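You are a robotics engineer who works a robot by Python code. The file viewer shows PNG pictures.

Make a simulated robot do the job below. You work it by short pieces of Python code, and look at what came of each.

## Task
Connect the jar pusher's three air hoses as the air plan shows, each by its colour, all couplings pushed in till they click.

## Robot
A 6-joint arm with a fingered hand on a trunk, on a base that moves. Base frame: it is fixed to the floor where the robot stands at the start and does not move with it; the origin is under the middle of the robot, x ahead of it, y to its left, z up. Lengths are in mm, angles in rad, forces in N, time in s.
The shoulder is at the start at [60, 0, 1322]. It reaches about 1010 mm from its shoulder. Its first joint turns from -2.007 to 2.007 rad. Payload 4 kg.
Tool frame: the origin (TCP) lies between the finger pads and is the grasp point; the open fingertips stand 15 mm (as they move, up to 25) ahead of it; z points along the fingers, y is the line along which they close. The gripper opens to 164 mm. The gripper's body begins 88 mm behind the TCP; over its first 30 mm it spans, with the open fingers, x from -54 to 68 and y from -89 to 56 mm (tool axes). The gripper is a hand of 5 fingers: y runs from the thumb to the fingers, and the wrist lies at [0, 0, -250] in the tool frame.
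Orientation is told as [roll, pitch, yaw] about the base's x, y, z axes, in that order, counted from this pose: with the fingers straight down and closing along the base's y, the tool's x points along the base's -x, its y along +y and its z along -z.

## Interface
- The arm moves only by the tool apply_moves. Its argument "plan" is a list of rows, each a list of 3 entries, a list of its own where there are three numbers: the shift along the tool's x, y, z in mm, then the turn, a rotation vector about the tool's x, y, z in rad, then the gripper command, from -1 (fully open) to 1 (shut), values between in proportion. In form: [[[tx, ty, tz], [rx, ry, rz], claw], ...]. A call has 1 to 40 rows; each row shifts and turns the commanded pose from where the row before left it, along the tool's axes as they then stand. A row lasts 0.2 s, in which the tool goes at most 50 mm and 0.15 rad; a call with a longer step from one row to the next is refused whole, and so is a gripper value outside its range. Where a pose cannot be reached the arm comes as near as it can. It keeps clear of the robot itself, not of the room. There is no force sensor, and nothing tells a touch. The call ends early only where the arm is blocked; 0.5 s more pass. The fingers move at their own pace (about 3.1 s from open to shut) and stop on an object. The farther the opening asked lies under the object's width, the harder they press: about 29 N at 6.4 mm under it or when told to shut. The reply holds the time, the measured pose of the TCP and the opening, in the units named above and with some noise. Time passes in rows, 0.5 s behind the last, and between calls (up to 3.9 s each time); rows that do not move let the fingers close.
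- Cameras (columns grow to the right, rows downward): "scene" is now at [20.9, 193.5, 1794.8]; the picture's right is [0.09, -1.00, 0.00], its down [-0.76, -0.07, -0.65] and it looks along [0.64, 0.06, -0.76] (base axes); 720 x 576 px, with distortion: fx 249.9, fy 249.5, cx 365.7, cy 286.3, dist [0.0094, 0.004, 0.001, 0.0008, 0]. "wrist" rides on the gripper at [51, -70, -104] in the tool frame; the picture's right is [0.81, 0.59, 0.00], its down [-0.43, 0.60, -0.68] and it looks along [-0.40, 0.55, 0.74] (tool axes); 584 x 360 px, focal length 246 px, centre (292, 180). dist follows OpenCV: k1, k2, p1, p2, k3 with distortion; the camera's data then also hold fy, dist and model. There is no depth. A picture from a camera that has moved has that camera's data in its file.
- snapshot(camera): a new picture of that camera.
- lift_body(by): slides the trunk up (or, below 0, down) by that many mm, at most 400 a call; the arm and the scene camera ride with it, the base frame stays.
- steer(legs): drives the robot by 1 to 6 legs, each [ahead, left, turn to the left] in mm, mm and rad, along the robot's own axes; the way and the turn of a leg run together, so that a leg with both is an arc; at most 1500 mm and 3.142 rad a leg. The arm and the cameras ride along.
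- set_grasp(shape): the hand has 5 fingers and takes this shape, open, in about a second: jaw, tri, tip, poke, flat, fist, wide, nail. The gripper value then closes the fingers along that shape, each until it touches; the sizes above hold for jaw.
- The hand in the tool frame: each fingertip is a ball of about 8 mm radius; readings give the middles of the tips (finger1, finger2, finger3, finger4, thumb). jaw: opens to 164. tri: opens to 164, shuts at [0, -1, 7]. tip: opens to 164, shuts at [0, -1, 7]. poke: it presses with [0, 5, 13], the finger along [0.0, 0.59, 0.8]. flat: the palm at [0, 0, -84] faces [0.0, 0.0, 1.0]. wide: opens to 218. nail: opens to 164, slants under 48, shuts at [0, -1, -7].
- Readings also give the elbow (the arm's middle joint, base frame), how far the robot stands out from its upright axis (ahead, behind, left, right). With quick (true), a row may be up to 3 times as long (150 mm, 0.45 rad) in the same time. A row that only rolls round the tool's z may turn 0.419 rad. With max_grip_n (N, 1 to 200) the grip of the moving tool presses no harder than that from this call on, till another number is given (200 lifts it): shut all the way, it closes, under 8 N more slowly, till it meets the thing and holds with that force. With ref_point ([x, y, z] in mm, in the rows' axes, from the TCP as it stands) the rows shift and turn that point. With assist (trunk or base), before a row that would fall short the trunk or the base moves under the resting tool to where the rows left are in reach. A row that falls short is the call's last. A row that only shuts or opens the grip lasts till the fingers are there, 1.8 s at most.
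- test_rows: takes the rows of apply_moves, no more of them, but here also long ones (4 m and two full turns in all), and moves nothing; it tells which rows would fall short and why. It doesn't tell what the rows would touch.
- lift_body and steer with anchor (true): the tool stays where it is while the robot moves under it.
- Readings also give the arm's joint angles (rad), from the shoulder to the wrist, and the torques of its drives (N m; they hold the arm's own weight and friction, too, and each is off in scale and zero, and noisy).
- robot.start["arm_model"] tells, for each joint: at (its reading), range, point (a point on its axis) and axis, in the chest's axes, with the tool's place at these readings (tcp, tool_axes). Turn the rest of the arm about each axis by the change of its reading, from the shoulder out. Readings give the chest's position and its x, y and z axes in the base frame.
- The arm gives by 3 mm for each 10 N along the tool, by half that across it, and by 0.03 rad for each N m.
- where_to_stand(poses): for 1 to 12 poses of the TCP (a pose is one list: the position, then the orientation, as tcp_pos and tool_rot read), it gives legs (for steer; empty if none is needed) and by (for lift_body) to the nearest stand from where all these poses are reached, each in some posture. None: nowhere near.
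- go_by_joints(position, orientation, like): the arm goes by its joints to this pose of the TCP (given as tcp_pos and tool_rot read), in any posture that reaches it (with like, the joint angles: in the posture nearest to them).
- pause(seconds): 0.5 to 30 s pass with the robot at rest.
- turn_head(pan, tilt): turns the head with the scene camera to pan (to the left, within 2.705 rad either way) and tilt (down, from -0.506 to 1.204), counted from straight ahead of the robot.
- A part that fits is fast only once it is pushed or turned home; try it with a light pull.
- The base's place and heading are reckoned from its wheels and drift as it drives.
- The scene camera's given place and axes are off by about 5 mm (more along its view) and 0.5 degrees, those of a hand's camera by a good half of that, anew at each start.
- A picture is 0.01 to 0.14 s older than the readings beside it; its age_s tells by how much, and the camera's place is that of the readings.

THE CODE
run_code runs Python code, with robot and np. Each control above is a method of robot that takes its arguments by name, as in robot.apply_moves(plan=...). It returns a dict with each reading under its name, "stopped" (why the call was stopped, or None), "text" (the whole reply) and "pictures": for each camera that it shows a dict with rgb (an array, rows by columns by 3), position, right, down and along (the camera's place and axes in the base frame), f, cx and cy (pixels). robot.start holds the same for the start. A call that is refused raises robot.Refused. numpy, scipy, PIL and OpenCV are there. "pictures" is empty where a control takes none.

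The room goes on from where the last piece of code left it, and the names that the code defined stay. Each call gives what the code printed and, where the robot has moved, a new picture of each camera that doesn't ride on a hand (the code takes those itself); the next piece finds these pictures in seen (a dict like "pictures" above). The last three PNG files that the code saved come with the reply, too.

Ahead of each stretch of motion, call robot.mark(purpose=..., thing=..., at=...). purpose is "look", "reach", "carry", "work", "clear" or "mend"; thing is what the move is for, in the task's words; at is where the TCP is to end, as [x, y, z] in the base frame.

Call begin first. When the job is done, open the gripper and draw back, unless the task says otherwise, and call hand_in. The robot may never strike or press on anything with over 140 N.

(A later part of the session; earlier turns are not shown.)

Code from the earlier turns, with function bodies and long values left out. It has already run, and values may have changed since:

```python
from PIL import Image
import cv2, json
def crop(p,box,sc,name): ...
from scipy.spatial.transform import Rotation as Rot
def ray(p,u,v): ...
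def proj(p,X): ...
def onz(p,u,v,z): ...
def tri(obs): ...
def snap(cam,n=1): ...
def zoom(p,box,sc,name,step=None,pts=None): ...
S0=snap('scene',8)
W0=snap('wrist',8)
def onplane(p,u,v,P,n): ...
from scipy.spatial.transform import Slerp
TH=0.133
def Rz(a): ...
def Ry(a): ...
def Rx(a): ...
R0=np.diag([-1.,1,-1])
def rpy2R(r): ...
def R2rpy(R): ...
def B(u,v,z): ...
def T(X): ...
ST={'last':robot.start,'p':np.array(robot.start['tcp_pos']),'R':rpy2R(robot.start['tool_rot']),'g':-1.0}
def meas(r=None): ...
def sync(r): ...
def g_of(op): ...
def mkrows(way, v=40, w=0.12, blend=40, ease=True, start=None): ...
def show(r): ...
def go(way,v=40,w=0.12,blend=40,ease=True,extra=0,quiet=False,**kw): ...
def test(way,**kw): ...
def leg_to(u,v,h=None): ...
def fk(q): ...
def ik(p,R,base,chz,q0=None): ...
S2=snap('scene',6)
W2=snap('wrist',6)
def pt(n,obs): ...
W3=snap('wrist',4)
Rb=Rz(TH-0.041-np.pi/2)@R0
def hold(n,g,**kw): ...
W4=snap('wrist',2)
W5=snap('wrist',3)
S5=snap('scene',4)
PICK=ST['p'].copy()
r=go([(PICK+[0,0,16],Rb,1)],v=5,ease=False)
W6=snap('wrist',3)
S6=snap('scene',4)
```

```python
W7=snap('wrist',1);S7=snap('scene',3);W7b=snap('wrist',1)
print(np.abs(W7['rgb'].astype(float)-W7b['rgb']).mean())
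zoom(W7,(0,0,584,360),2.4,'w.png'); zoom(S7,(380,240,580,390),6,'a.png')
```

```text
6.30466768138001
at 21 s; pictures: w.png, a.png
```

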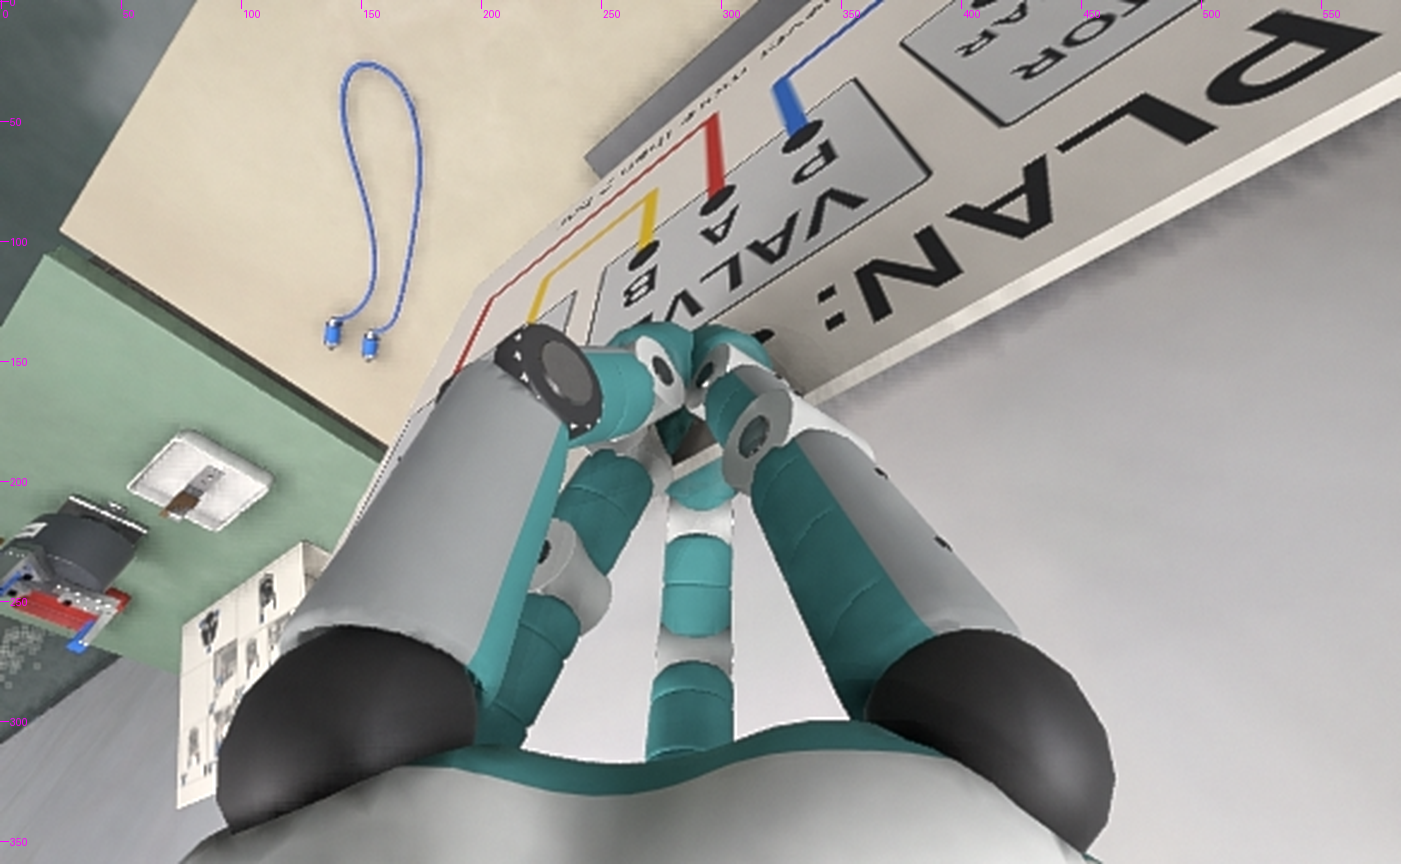

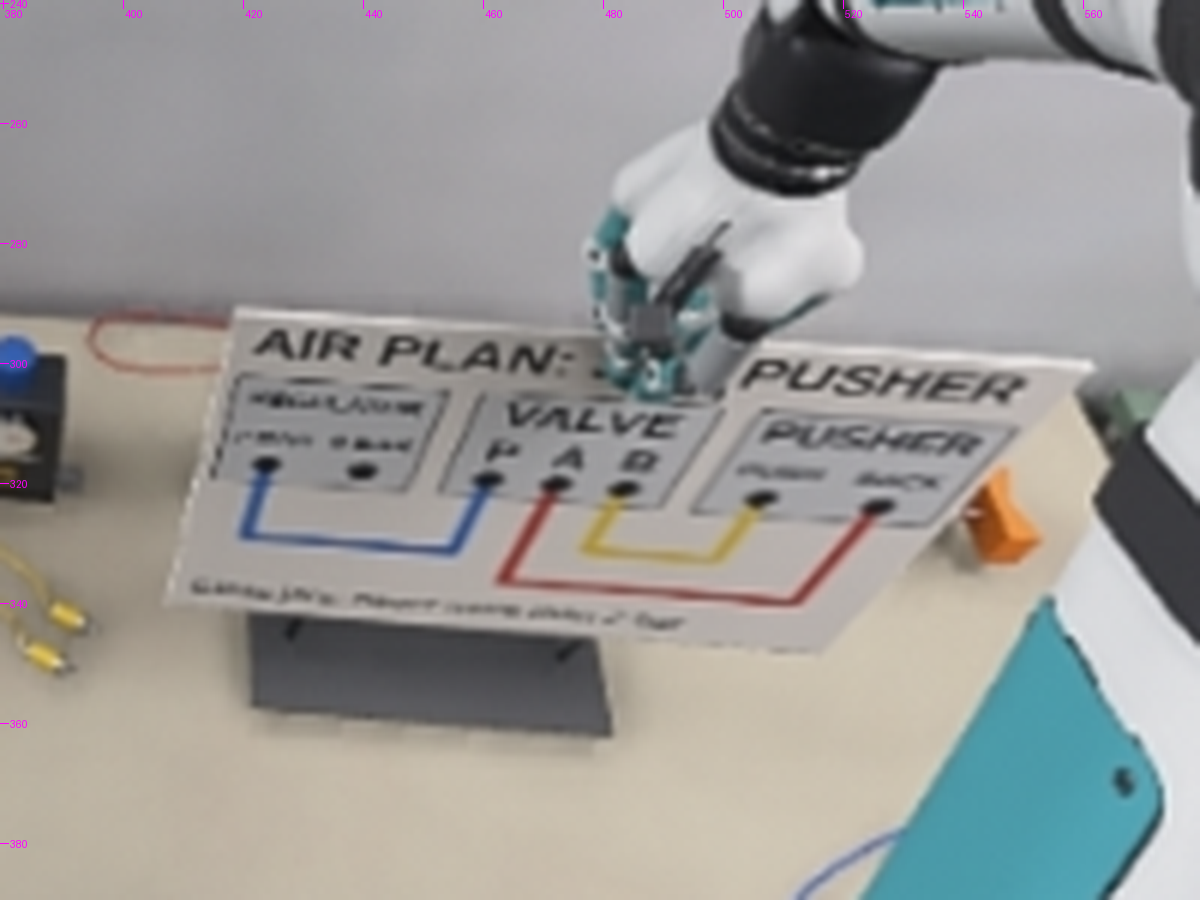

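```python
for z in (855,862):
    print(z,[T(onz(S2,*a,z)) for a in [(303.3,412.3),(331.3,289.5),(400,417.5),(350,325),(386.5,348.5)]])
    print('  wrist',[T(onz(W5,*a,z)) for a in [(20,97),(77,0),(140,176)]],[T(onz(W3,*a,z)) for a in [(217.3,35)]])
pt('table FR',[(W2,45.7,63.5),(W5,20,97)])
pt('table FR',[(W0,25,199),(S0,454,244.5),(W2,223,198.3)])
Rput=Rz(-np.pi/4)@Rb@Rx(0.14)
PUT=B(668,690,PICK[2])
way=[(B(700,270,PICK[2]+30),Rb@Rx(0.10),1),(B(655,450,PICK[2]+30),Rz(-0.3)@Rb@Rx(0.14),1),(PUT+[0,0,25],Rput,1)]
test(way,v=22,w=0.06,blend=60)
```

```text
855 [array([510.  , 833.19, 855.  ]), array([1137.16,  831.12,  855.  ]), array([522.85, 455.61, 855.  ]), array([918.66, 699.5 , 855.  ]), array([807.46, 515.61, 855.  ])]
  wrist [array([ 505.47, -355.72,  855.  ]), array([510.25, -55.26, 855.  ]), array([ 804.96, -367.51,  855.  ])] [array([704.39, 102.01, 855.  ])]
862 [array([508.44, 831.46, 862.  ]), array([1131.5,  829.4,  862. ]), array([521.21, 456.35, 862.  ]), array([914.42, 698.64, 862.  ]), array([803.96, 515.96, 862.  ])]
  wrist [array([ 508.01, -347.44,  862.  ]), array([512.73, -50.84, 862.  ]), array([ 803.66, -359.08,  862.  ])] [array([704.33, 104.43, 862.  ])]
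table FR [ 498.99 -374.92  838.7 ] [0.6, 0.6]
table FR [1123.96 -360.83  863.88] [1.9, 3.2, 1.6]
26 rows: every row is in reach
fingertips at the last pose, as now bent (base frame): [[571.0, 777.0, 1311.0], [583.0, 770.0, 1314.0], [575.0, 760.0, 1314.0], [565.0, 769.0, 1311.0], [562.0, 778.0, 1316.0]]
at 21 s; pictures: scene
```

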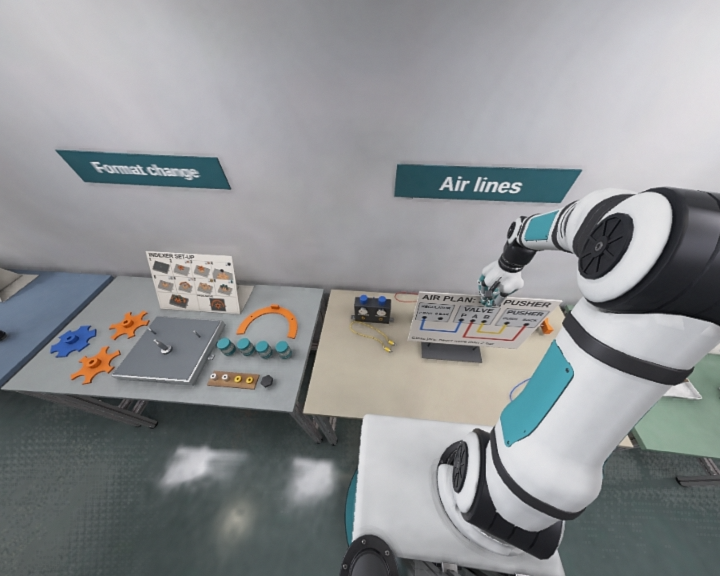

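```python
robot.mark(purpose='carry',thing='air plan stand (set aside)',at=PUT.tolist())
r=go(way,v=22,w=0.06,blend=60)
print(r['fingertips'])
W8=snap('wrist',1);S8=snap('scene',1)
zoom(W8,(0,0,584,360),2.4,'w.png'); zoom(S8,(260,260,560,460),4.5,'a.png')
```

```text
t 26.3 stopped None | tcp(T) [ 666.74  689.67 1317.5 ] rpy [-0.138, 0.0, -2.261] open 4.1 | err [-1.26 -0.33 -3.5 ] [-0.001, -0.002, 0.003]
  q [-0.656, 0.271, 0.0, 1.953, 0.171, 0.939, 1.368] tau [-0.05, -20.73, 0.55, -12.29, 0.48, 0.07, -0.12] base [195.2, 405.3, 0.124] chest z 1451.4
[[4.7, 0.0, 9.3], [6.0, 13.2, 4.1], [-4.8, 12.8, 4.4], [-5.7, 0.3, 9.5], [1.1, -8.2, 6.5]]
at 27 s; pictures: scene, w.png, a.png
```

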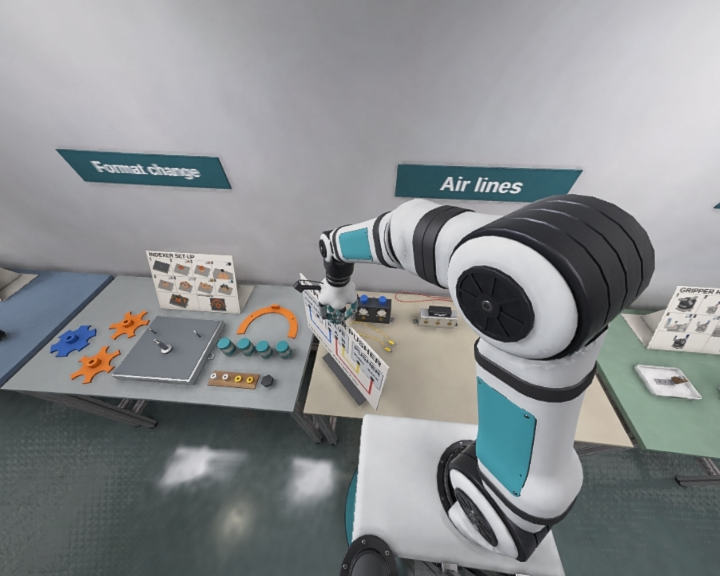

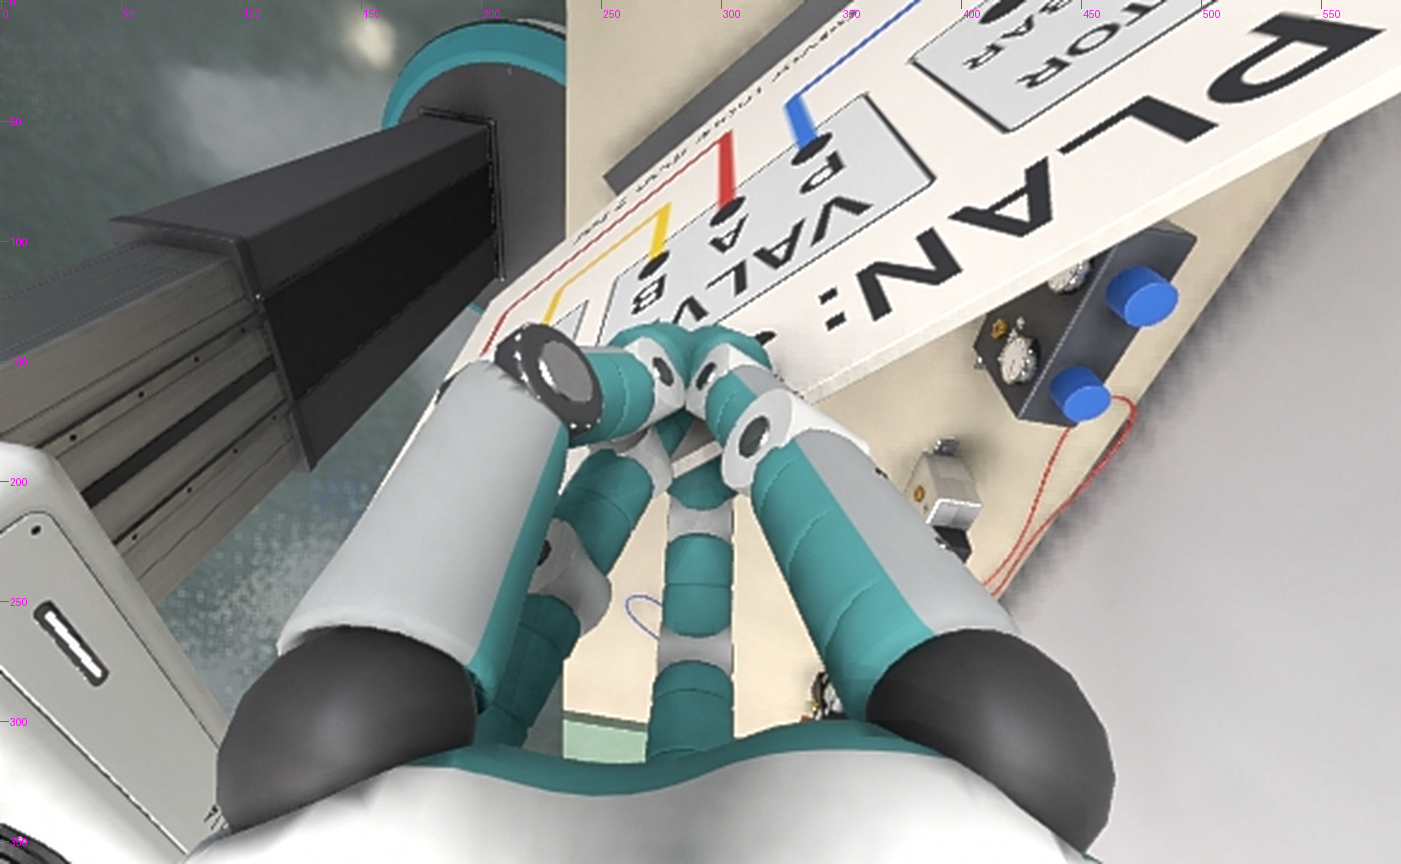

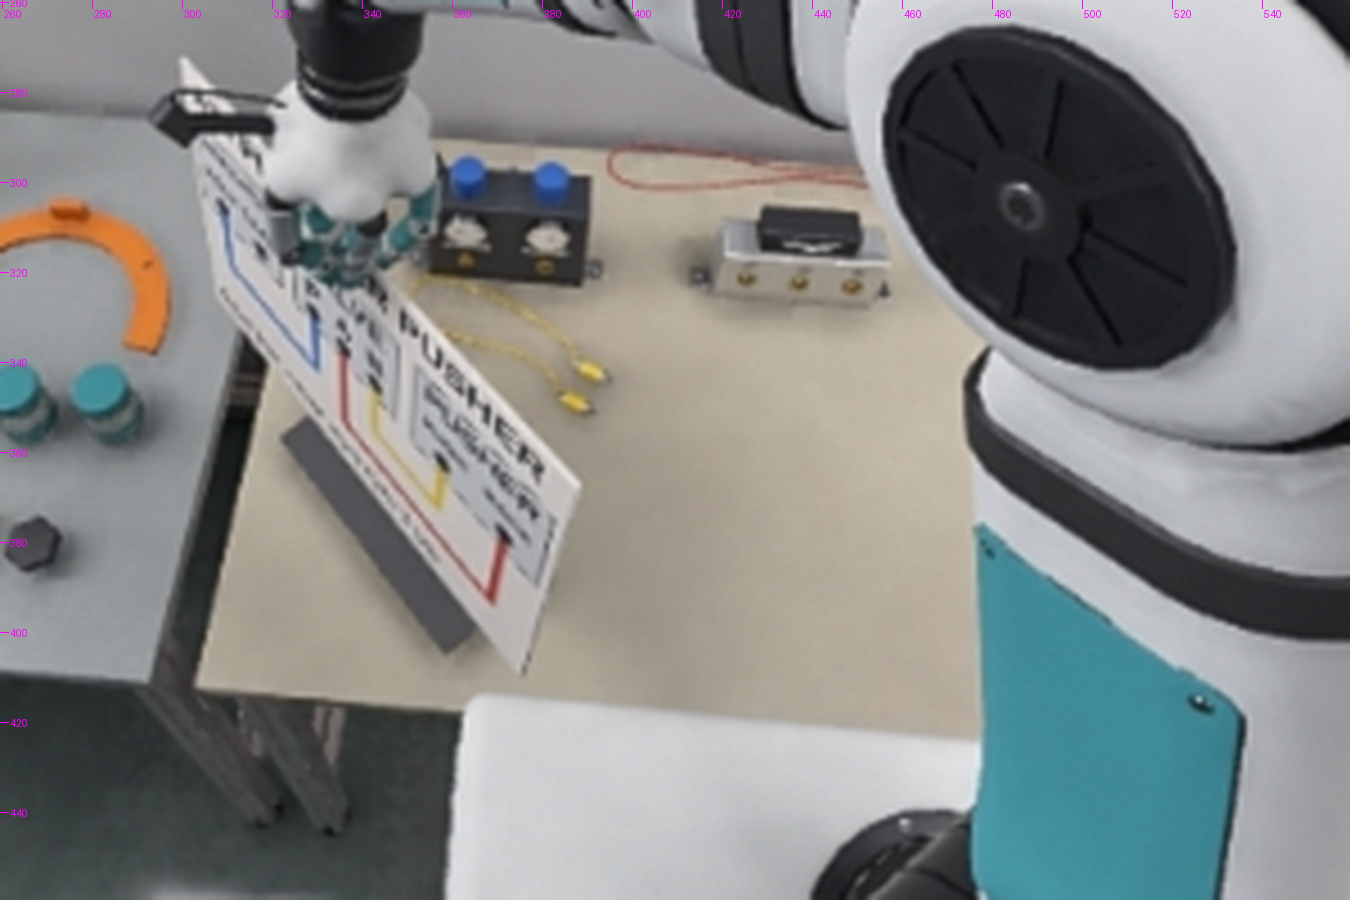

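```python
S8=snap('scene',3)
zoom(S8,(280,260,420,420),7,'a.png')
print([T(onz(S8,*a,886)) for a in [(321.7,357),(359,404.5)]],[T(onz(S8,*a,1329)) for a in [(300,272.5),(388,367)]])
print([T(onz(S2,*a,864)) for a in [(421.6,372),(483.8,378.5)]],[T(onz(S2,*a,1307)) for a in [(418.3,292.8),(559,303.5)]])
```

```text
[array([727.74, 800.48, 886.  ]), array([547.86, 618.12, 886.  ])] [array([ 816.32,  830.89, 1329.  ]), array([ 521.34,  535.89, 1329.  ])]
[array([706.21, 362.62, 864.  ]), array([700.86, 103.27, 864.  ])] [array([ 780.99,  442.94, 1307.  ]), array([ 774.91,   20.16, 1307.  ])]
at 28 s; pictures: a.png
```

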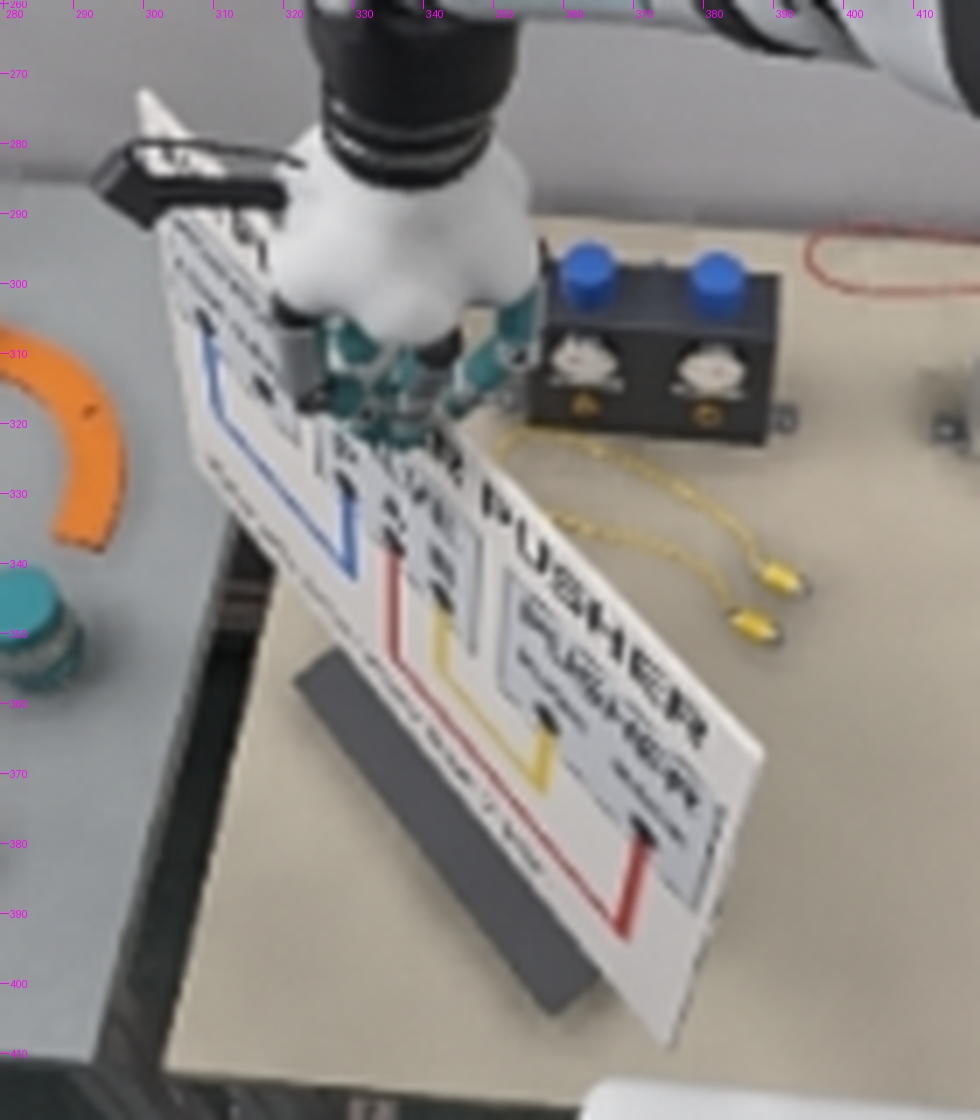

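```python
nb=B(0.707,-0.707,0)
PUT2=PUT+30*nb+[0,0,-1]
robot.mark(purpose='carry',thing='air plan stand (set aside)',at=PUT2.tolist())
r=go([(PUT+[0,0,3],Rput,1),(PUT2,Rput@Rx(0.04),1)],v=6,blend=3)
print(r['fingertips'])
S9=snap('scene',3)
zoom(S9,(280,260,420,420),7,'a.png')
```

```text
t 30.4 stopped None | tcp(T) [ 688.58  669.6  1296.3 ] rpy [-0.181, -0.003, -2.26] open 4.1 | err [-0.63  0.81  1.3 ] [-0.002, 0.003, 0.004]
  q [-0.574, 0.328, 0.0, 1.943, 0.225, 0.918, 1.246] tau [-0.67, -15.07, 0.3, -9.17, 0.34, -0.4, -0.14] base [195.2, 405.2, 0.124] chest z 1451.5
[[4.7, 0.0, 9.3], [6.0, 13.2, 4.1], [-4.8, 12.8, 4.4], [-5.7, 0.3, 9.5], [1.1, -8.2, 6.5]]
at 30 s; pictures: scene, a.png
```

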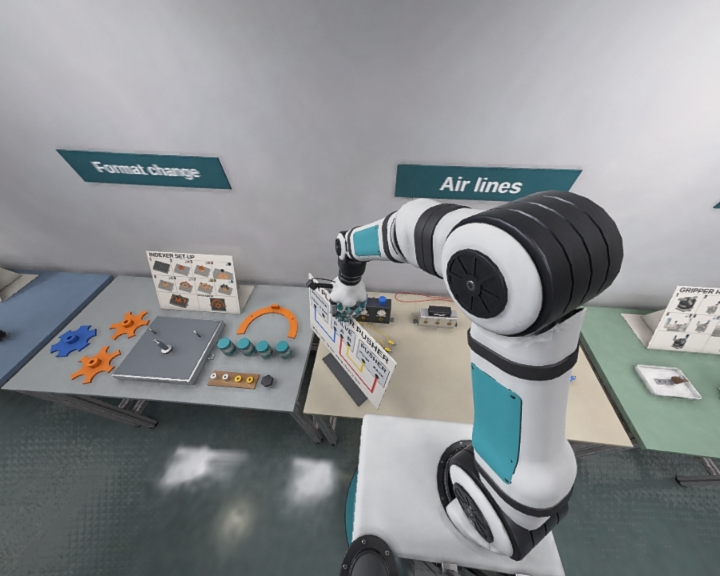

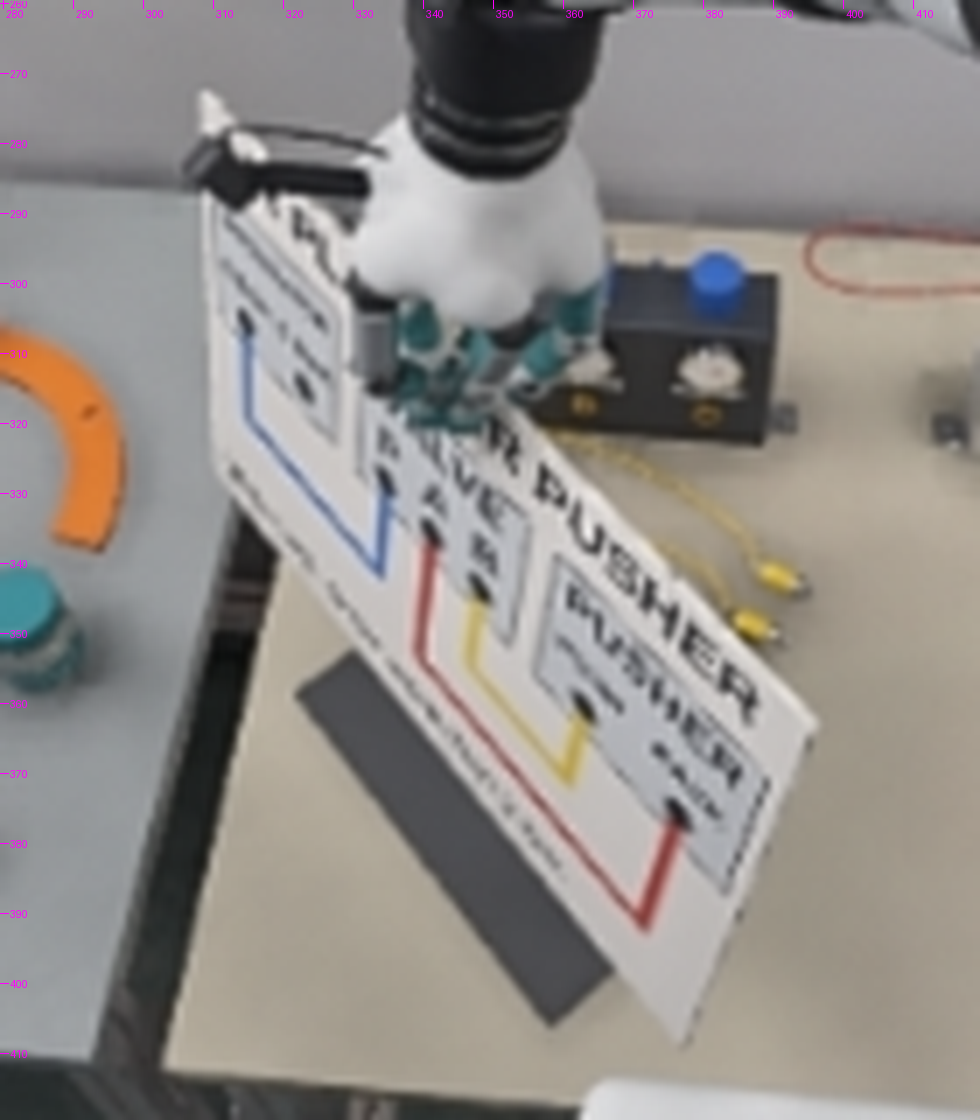

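```python
print([T(onz(S9,*a,864)) for a in [(321.8,358.7),(358.3,406)]],[T(onz(S9,*a,1307)) for a in [(308.7,272.5),(396,362.5)]])
p_,R_=meas(robot.start);pw=robot.start and W0
CAMP=np.array([51,-70,-104.]);
p_,R_=meas(ST['last']);w=snap('wrist',6)
CAMP=R_.T@(w['position']-p_);CAMR=np.stack([R_.T@w[k] for k in('right','down','along')]);print(CAMP,CAMR.round(4).tolist())
p_,R_=meas(robot.start);print(R_.T@(W0['position']-p_),np.stack([R_.T@W0[k] for k in('right','down','along')]).round(4).tolist())
FA=np.radians([-18,54,126,198,270])
def finger(i,r):
    e=np.array([np.cos(FA[i]),np.sin(FA[i]),0]);ez=np.array([0,0,1.])
    dj=np.interp(r,[8,48,77,90],[22.5,55.5,74,83]);k=np.interp(r,[8,27,48,77,90],[42,56,67,75,77]);kz=np.interp(r,[8,48,90],[-42,-47,-53])
    s=1.15 if i==4 else 1
    return [(e*45-90*ez,10.5*s),(e*k+kz*ez,10.5*s),(e*dj-18.5*ez,8.5),(e*r+7*ez,8)]
def hand_spheres(rs,n=8):
    out=[]
    for i in range(5):
        J=finger(i,rs[i])
        for (a,ra),(b,rb) in zip(J[:-1],J[1:]):
            for t in np.linspace(0,1,n): out.append((a+(b-a)*t,ra+(rb-ra)*t,i))
    return out
def render(objs):
    im=np.full((360,584,3),220,np.uint8)
    L=[(CAMR@(c-CAMP),r,col) for c,r,col in objs]
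    for c,r,col in sorted(L,key=lambda a:-np.linalg.norm(a[0])):
        if c[2]<10: continue
        cv2.circle(im,(int(292+246*c[0]/c[2]),int(180+246*c[1]/c[2])),int(246*r/c[2]),col,-1)
    return im
cols=[(0,130,130),(0,160,120),(0,100,160),(60,130,130),(0,90,90)]
ims=[]
for rt in (8,17):
  row=[]
  for fi in (4,2,1):
    al=np.radians(45);e=np.array([np.cos(FA[fi]),np.sin(FA[fi]),0]);d=e*np.cos(al)+np.array([0,0,1])*np.sin(al)
    rs=[rt]*5;rs[(fi+2)%5]=rs[(fi+3)%5]=25
    c=-e*20+[0,0,7]
    o=[(a,r,cols[i]) for a,r,i in hand_spheres(rs,14)]
    o+=[(c+d*t,8,(230,200,0)) for t in np.linspace(7,20,8)]+[(c+d*t,4,(90,90,90)) for t in np.linspace(26,34,6)]+[(c+d*t,2,(200,160,0)) for t in np.linspace(-60,0,40)]+[(c+d*50,5,(200,60,0)),(c+d*80,5,(200,60,120))]
    row.append(render(o)[40:300,150:430])
  ims.append(np.hstack(row))
Image.fromarray(np.vstack(ims)).resize((1260,780)).save('a.png')
```

```text
[array([729.51, 802.85, 864.  ]), array([547.76, 620.7 , 864.  ])] [array([ 839.06,  810.33, 1307.  ]), array([ 543.73,  513.28, 1307.  ])]
[  51.74  -70.03 -103.95] [[0.8094, 0.5873, -0.0024], [-0.4337, 0.5949, -0.6768], [-0.3962, 0.5489, 0.7361]]
[  50.63  -67.95 -104.  ] [[0.8088, 0.5882, 0.0006], [-0.4324, 0.5952, -0.6772], [-0.3987, 0.5475, 0.7358]]
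at 30 s; pictures: a.png
```

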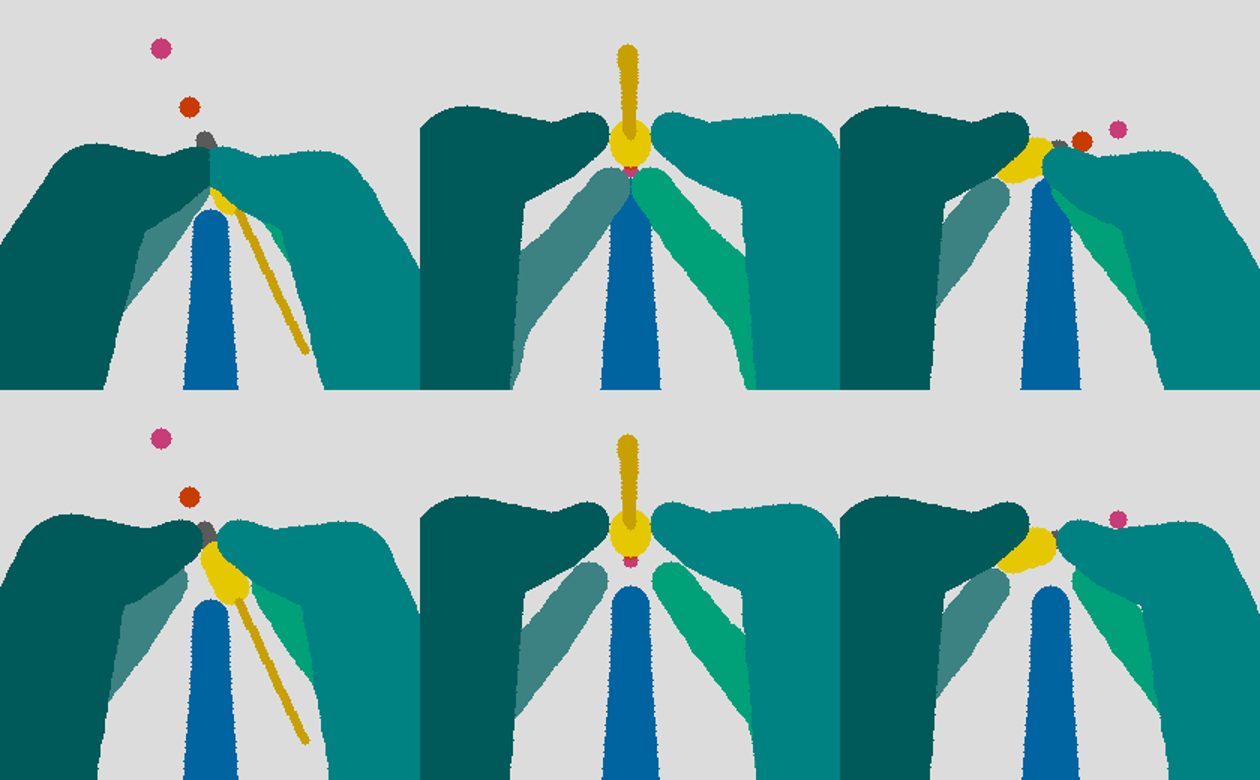

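```python
def Rhand(psi,al,g=270,roll=0):
    # coupling heading psi (bench frame, deg), hand leaning back by al, front finger at tool angle g
    F=Rz(TH+np.radians(psi))@Rx(np.radians(roll))@Rz(np.pi/2)@R0@Rx(np.radians(al))
    return F@Rz(np.radians(270-g))
def axis_tool(al,g):
    e=np.array([np.cos(np.radians(g)),np.sin(np.radians(g)),0]);return e,e*np.cos(np.radians(al))+np.array([0,0,np.sin(np.radians(al))])
for g in (270,198):
    R=Rhand(0,45,g);print(g,T(R@axis_tool(45,g)[1]))
def chain(ps,base,chz,q0):
    q=np.array(q0,float);out=[]
    for (p0,Ra),(p1,Rb_) in zip(ps[:-1],ps[1:]):
        sl=Slerp([0,1],Rot.from_matrix([Ra,Rb_]));ml=9;mj=0;me=0
        for t in np.linspace(0,1,12)[1:]:
            qn,e,l,pts=ik(p0+(p1-p0)*t,sl(t).as_matrix(),base,chz,q);mj=max(mj,np.abs(qn-q).max());q=qn;ml=min(ml,l);me=max(me,e)
        out.append((q.round(2).tolist(),'minlim',ml,'jump',round(float(mj),2),'err',me,'elbow',T(pts[3]).round().tolist(),'wrist',T(pts[5]).round().tolist()))
    return out
for g in (270,198):
  for st in [(280,280),(320,250),(280,100)]:
    base=[*B(*st,0)[:2],TH];print(g,st)
    p0=B(688,670+st[1]-380,1360);q0=ST['last']['joint angles']
    q0=ik(p0+B(st[0]-250,0,0),ST['R'],base,1452,q0)[0]
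    ps=[(p0+B(st[0]-250,0,0),ST['R']),(B(805,520,1100),Rhand(-120,45,g)),(B(805,520,890),Rhand(-120,45,g)),(B(850,225,930),Rhand(0,45,g)),(B(910,225,920),Rhand(0,45,g)),(B(910,36,920),Rhand(0,45,g))]
    for o in chain(ps,base,1452,q0): print('  ',*o)
```

```text
270 [ 1. -0.  0.]
198 [ 1. -0.  0.]
270 (280, 280)
   [-0.62, 1.29, 0.0, 1.0, -0.3, 1.59, -0.32] minlim -0.18 jump 0.19 err 0 elbow [624.0, 482.0, 1513.0] wrist [893.0, 673.0, 1277.0]
   [-0.62, 1.97, 0.0, 0.21, -0.3, 1.64, -0.35] minlim -0.31 jump 0.25 err 13.1 elbow [591.0, 459.0, 1278.0] wrist [879.0, 664.0, 1079.0]
   [0.16, 1.29, 0.0, 1.97, -3.29, 0.91, -0.03] minlim -0.42 jump 0.38 err 0 elbow [684.0, 223.0, 1513.0] wrist [673.0, 225.0, 1107.0]
   [0.14, 1.33, 0.0, 1.8, -3.28, 0.77, 0.0] minlim -0.42 jump 0.02 err 0 elbow [687.0, 231.0, 1500.0] wrist [733.0, 225.0, 1097.0]
   [0.55, 1.36, 0.0, 1.6, -3.81, 0.64, 0.16] minlim -0.95 jump 0.05 err 0 elbow [639.0, 94.0, 1488.0] wrist [733.0, 36.0, 1097.0]
270 (320, 250)
   [-0.69, 1.25, 0.0, 1.08, -0.25, 1.56, -0.26] minlim -0.15 jump 0.18 err 0 elbow [647.0, 470.0, 1527.0] wrist [893.0, 673.0, 1277.0]
   [-0.69, 1.98, 0.0, 0.21, -0.25, 1.68, -0.29] minlim -0.28 jump 0.25 err 5.7 elbow [616.0, 445.0, 1275.0] wrist [888.0, 669.0, 1072.0]
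   [0.08, 1.3, 0.0, 2.07, -3.21, 1.02, -0.02] minlim -0.35 jump 0.43 err 0 elbow [728.0, 220.0, 1509.0] wrist [673.0, 225.0, 1107.0]
   [0.07, 1.32, 0.0, 1.91, -3.2, 0.87, -0.01] minlim -0.35 jump 0.02 err 0 elbow [729.0, 225.0, 1503.0] wrist [733.0, 225.0, 1097.0]
   [0.54, 1.33, 0.0, 1.75, -3.71, 0.74, 0.04] minlim -0.85 jump 0.05 err 0 elbow [680.0, 68.0, 1498.0] wrist [733.0, 36.0, 1097.0]
270 (280, 100)
   [-0.81, 1.66, 0.0, 0.21, -0.19, 1.9, -0.26] minlim -0.59 jump 0.45 err 37.6 elbow [580.0, 351.0, 1383.0] wrist [855.0, 638.0, 1304.0]
   [-0.81, 1.9, 0.0, 0.21, -0.18, 1.5, -0.21] minlim -0.45 jump 0.04 err 79.1 elbow [562.0, 331.0, 1303.0] wrist [817.0, 597.0, 1132.0]
   [-0.36, 1.29, 0.0, 1.93, -2.81, 0.86, 0.04] minlim -0.11 jump 0.44 err 62.3 elbow [666.0, 222.0, 1513.0] wrist [673.0, 225.0, 1107.0]
   [-0.31, 1.33, 0.0, 1.75, -2.81, 0.73, -0.03] minlim 0.05 jump 0.02 err 0 elbow [674.0, 206.0, 1498.0] wrist [733.0, 225.0, 1097.0]
   [0.16, 1.33, 0.0, 1.79, -3.3, 0.76, 0.0] minlim -0.44 jump 0.05 err 0 elbow [686.0, 43.0, 1500.0] wrist [733.0, 36.0, 1097.0]
198 (280, 280)
   [-0.62, 1.29, 0.0, 1.0, -0.3, 1.59, 0.94] minlim -0.18 jump 0.12 err 0 elbow [624.0, 482.0, 1513.0] wrist [893.0, 673.0, 1277.0]
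   [-0.62, 1.97, 0.0, 0.21, -0.3, 1.64, 0.91] minlim -0.31 jump 0.25 err 13.1 elbow [591.0, 459.0, 1278.0] wrist [879.0, 664.0, 1079.0]
   [0.16, 3.22, 0.0, -1.56, 0.17, 0.71, -2.13] minlim -1.6 jump 0.57 err 0 elbow [272.0, 290.0, 1104.0] wrist [673.0, 225.0, 1107.0]
   [0.14, 3.06, 0.0, -1.39, 0.15, 0.7, -2.1] minlim -1.58 jump 0.02 err 0 elbow [331.0, 281.0, 1098.0] wrist [733.0, 225.0, 1097.0]
   [0.55, 2.87, 0.0, -1.19, 0.53, 0.83, -2.67] minlim -1.41 jump 0.06 err 0 elbow [388.0, 250.0, 1102.0] wrist [733.0, 36.0, 1097.0]
198 (320, 250)
   [-0.69, 1.25, 0.0, 1.08, -0.25, 1.56, 1.0] minlim -0.15 jump 0.11 err 0 elbow [647.0, 470.0, 1527.0] wrist [893.0, 673.0, 1277.0]
   [-0.69, 1.98, 0.0, 0.21, -0.25, 1.68, 0.96] minlim -0.28 jump 0.25 err 5.7 elbow [616.0, 445.0, 1275.0] wrist [888.0, 669.0, 1072.0]
   [0.08, 1.3, 0.0, 2.07, -3.21, 1.02, 1.23] minlim -0.35 jump 0.43 err 0 elbow [728.0, 220.0, 1509.0] wrist [673.0, 225.0, 1107.0]
   [0.07, 1.32, 0.0, 1.91, -3.2, 0.87, 1.25] minlim -0.35 jump 0.02 err 0 elbow [729.0, 225.0, 1503.0] wrist [733.0, 225.0, 1097.0]
   [0.54, 1.33, 0.0, 1.75, -3.71, 0.74, 1.3] minlim -0.85 jump 0.05 err 0 elbow [680.0, 68.0, 1498.0] wrist [733.0, 36.0, 1097.0]
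198 (280, 100)
   [-0.81, 1.66, 0.0, 0.21, -0.19, 1.9, 1.0] minlim -0.53 jump 0.38 err 37.5 elbow [580.0, 351.0, 1383.0] wrist [855.0, 638.0, 1304.0]
   [-0.81, 1.9, 0.0, 0.21, -0.18, 1.5, 1.04] minlim -0.45 jump 0.04 err 79.0 elbow [562.0, 331.0, 1303.0] wrist [817.0, 597.0, 1132.0]
   [-0.36, 3.17, 0.0, -1.52, -0.37, 0.77, -1.36] minlim -1.55 jump 0.44 err 62.2 elbow [293.0, 82.0, 1101.0] wrist [673.0, 225.0, 1107.0]
   [-0.31, 3.01, 0.0, -1.34, -0.32, 0.74, -1.42] minlim -1.54 jump 0.02 err 0 elbow [346.0, 102.0, 1098.0] wrist [733.0, 225.0, 1097.0]
   [0.16, 3.05, 0.0, -1.38, 0.17, 0.7, -2.13] minlim -1.43 jump 0.07 err 0 elbow [332.0, 101.0, 1098.0] wrist [733.0, 36.0, 1097.0]
at 30 s; pictures: none, as the robot has not moved
```

```python
zoom(W8,(0,0,260,360),4,'w.png')
rb=np.array([250.,380.]);print(T([195.2,405.3,0]),T(W8['position']))
for n,a in dict(sleeveTopL=(102,100),sleeveTopR=(130,195),sleeveTopBack=(47,91),footL=(204,52),footR=(209,116),footBack=(175,46),mount1=(22,190),mount2=(95,330),mount3=(0,185),rim=(225,9),rim2=(160,45)).items():
    o,d=ray(W8,*a);print(n,[ (T(o+d*t)-[*T([195.2,405.3,0])[:2],0]).round().tolist() for t in (400,600,800,1000,1200,1400)])
```

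```text
[247.22 375.84   0.  ] [ 667.63  766.44 1431.1 ]
sleeveTopL [[174.0, 258.0, 1146.0], [50.0, 192.0, 1003.0], [-73.0, 125.0, 860.0], [-196.0, 59.0, 717.0], [-320.0, -7.0, 574.0], [-443.0, -73.0, 432.0]]
sleeveTopR [[208.0, 149.0, 1193.0], [102.0, 28.0, 1074.0], [-4.0, -93.0, 955.0], [-110.0, -214.0, 837.0], [-216.0, -335.0, 718.0], [-322.0, -456.0, 599.0]]
sleeveTopBack [[137.0, 272.0, 1174.0], [-4.0, 213.0, 1046.0], [-146.0, 154.0, 918.0], [-287.0, 95.0, 790.0], [-429.0, 36.0, 661.0], [-571.0, -23.0, 533.0]]
footL [[277.0, 314.0, 1066.0], [206.0, 276.0, 883.0], [134.0, 237.0, 700.0], [62.0, 199.0, 517.0], [-9.0, 160.0, 335.0], [-81.0, 122.0, 152.0]]
footR [[286.0, 232.0, 1089.0], [219.0, 153.0, 918.0], [152.0, 74.0, 748.0], [85.0, -6.0, 577.0], [17.0, -85.0, 406.0], [-50.0, -164.0, 235.0]]
footBack [[244.0, 319.0, 1079.0], [156.0, 283.0, 903.0], [68.0, 247.0, 727.0], [-20.0, 211.0, 552.0], [-108.0, 175.0, 376.0], [-196.0, 139.0, 200.0]]
mount1 [[132.0, 185.0, 1246.0], [-13.0, 83.0, 1153.0], [-157.0, -20.0, 1060.0], [-302.0, -123.0, 967.0], [-446.0, -225.0, 875.0], [-591.0, -328.0, 782.0]]
mount2 [[224.0, 59.0, 1325.0], [126.0, -107.0, 1272.0], [28.0, -274.0, 1218.0], [-70.0, -440.0, 1165.0], [-168.0, -606.0, 1112.0], [-266.0, -772.0, 1059.0]]
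mount3 [[120.0, 195.0, 1252.0], [-30.0, 98.0, 1163.0], [-180.0, 0.0, 1074.0], [-330.0, -97.0, 984.0], [-480.0, -195.0, 895.0], [-630.0, -292.0, 806.0]]
rim [[304.0, 366.0, 1049.0], [245.0, 353.0, 859.0], [187.0, 341.0, 668.0], [128.0, 328.0, 477.0], [70.0, 316.0, 286.0], [11.0, 303.0, 95.0]]
rim2 [[229.0, 319.0, 1088.0], [133.0, 283.0, 916.0], [37.0, 247.0, 744.0], [-59.0, 211.0, 572.0], [-155.0, 175.0, 400.0], [-251.0, 139.0, 229.0]]
at 30 s; pictures: w.png
```

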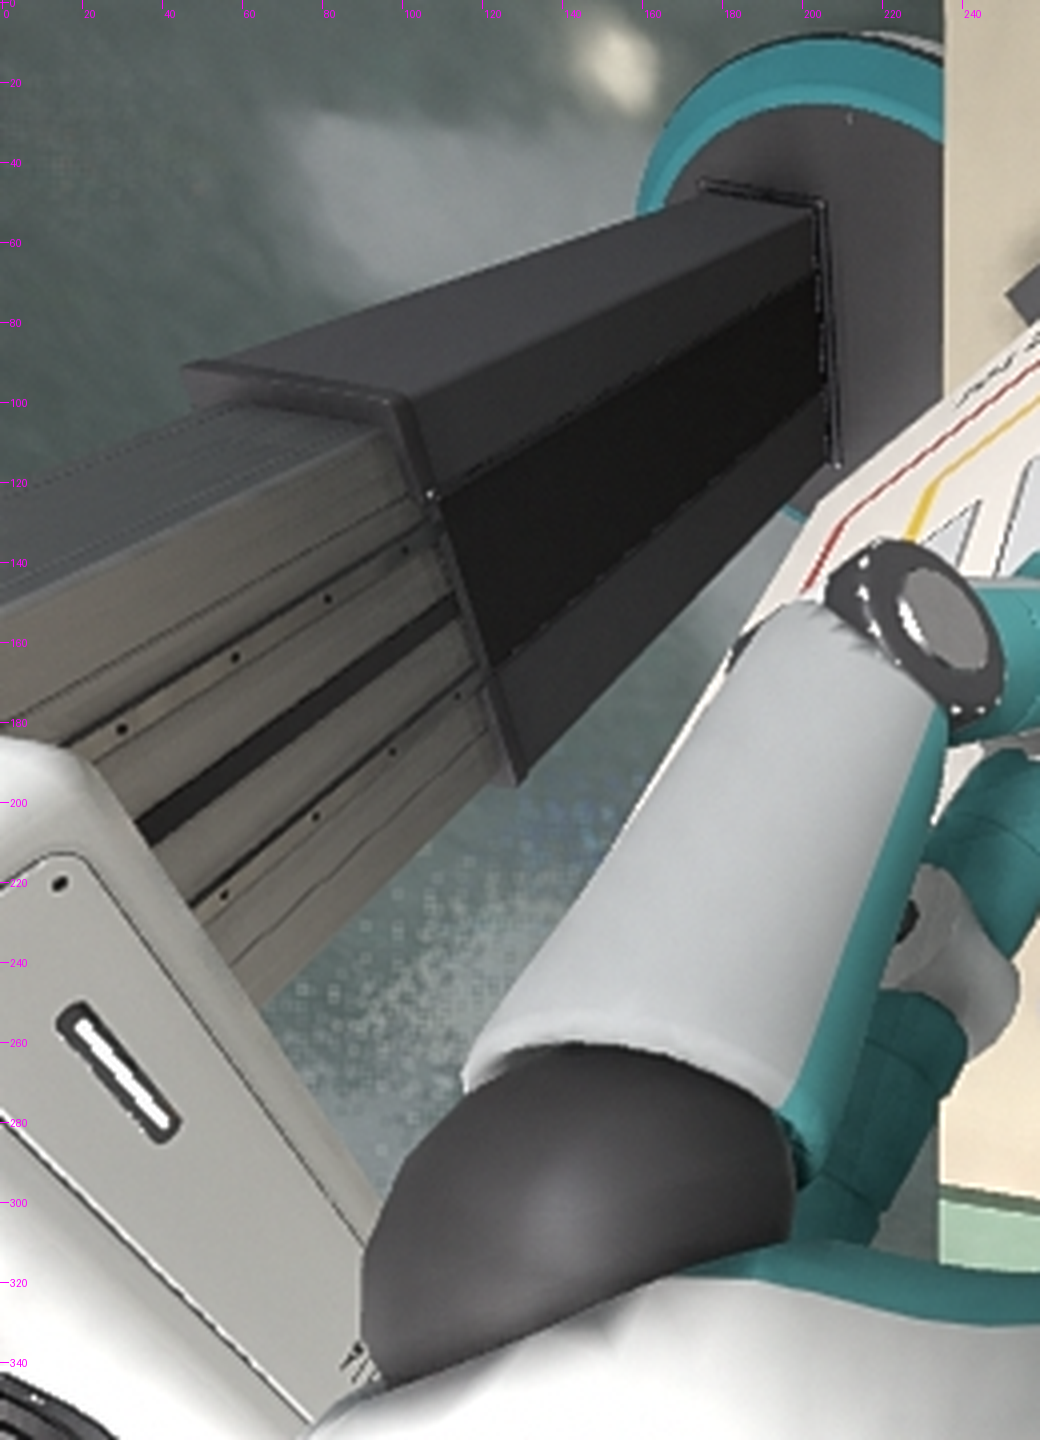

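```python
Rput2=Rz(-np.pi/2)@Rb@Rx(0.24)
PUT3=B(662,770,PICK[2]-1)
way=[(ST['p']+[0,0,24],Rput@Rx(0.10),1),(B(662,783,PICK[2]+23),Rput2,1)]
robot.mark(purpose='carry',thing='air plan stand (set aside)',at=PUT3.tolist())
r=go(way,v=14,w=0.06,blend=12)
S9=snap('scene',2);W9=snap('wrist',1)
zoom(S9,(260,250,420,430),6,'a.png');zoom(W9,(0,0,584,360),2.2,'w.png')
```

```text
t 34.1 stopped None | tcp(T) [ 659.21  784.92 1315.5 ] rpy [-0.235, -0.003, -3.048] open 4.2 | err [-2.79  1.92 -3.5 ] [-0.005, 0.003, 0.002]
  q [-0.794, 0.316, 0.0, 1.906, 0.234, 0.757, 2.241] tau [-0.02, -21.98, 0.48, -12.83, 0.55, -0.53, -0.13] base [195.2, 405.2, 0.124] chest z 1452.4
at 35 s; pictures: scene, a.png, w.png
```

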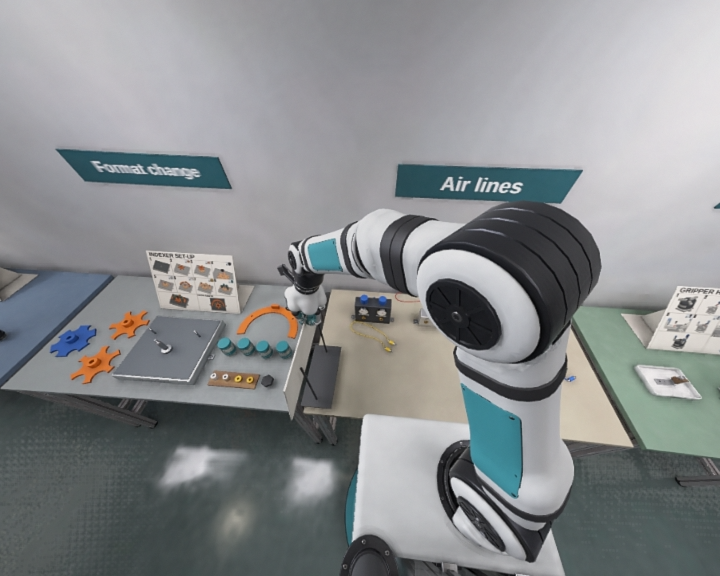

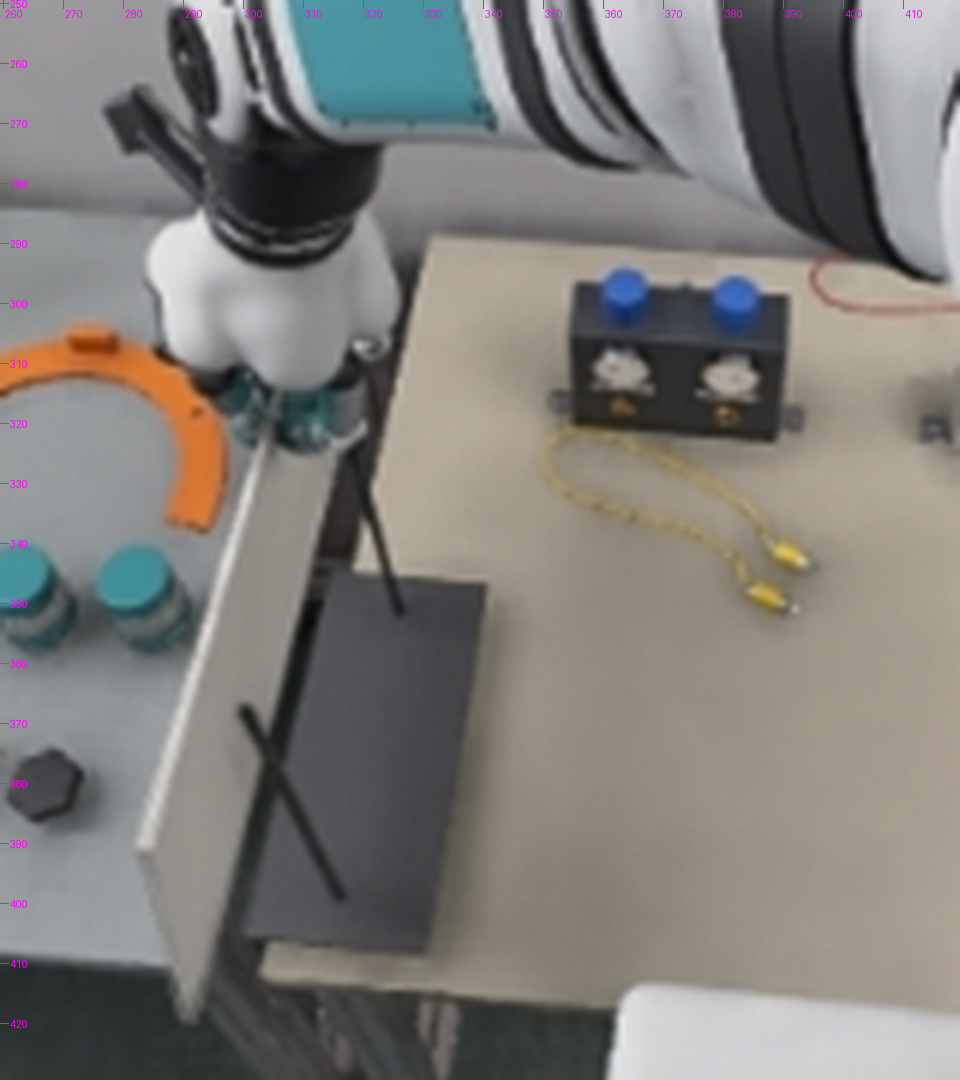

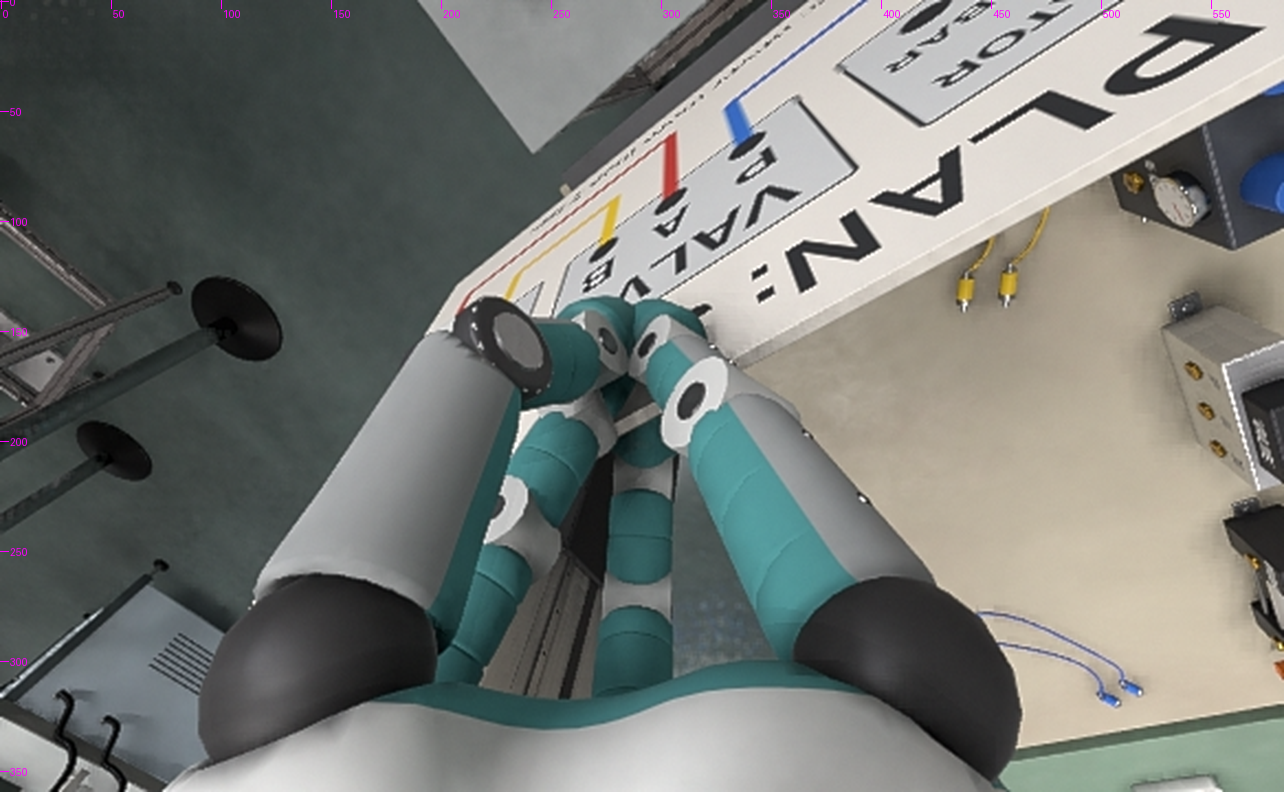

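```python
S9=snap('scene',3)
zoom(S9,(260,300,380,430),7,'a.png')
print([T(onz(S9,*a,883)) for a in [(314.3,344.3),(340.5,346.8),(330.3,408.2),(299.8,405.5)]],[T(onz(S9,*a,1326)) for a in [(283.3,391)]],[T(onz(S9,*a,860)) for a in [(303,412.3),(318.3,344)]])
```

```text
[array([786.43, 847.05, 883.  ]), array([784.04, 726.25, 883.  ]), array([526.14, 727.46, 883.  ]), array([526.09, 846.94, 883.  ])] [array([ 445.42,  775.76, 1326.  ])] [array([508.53, 834.33, 860.  ]), array([800.84, 834.89, 860.  ])]
at 35 s; pictures: a.png
```

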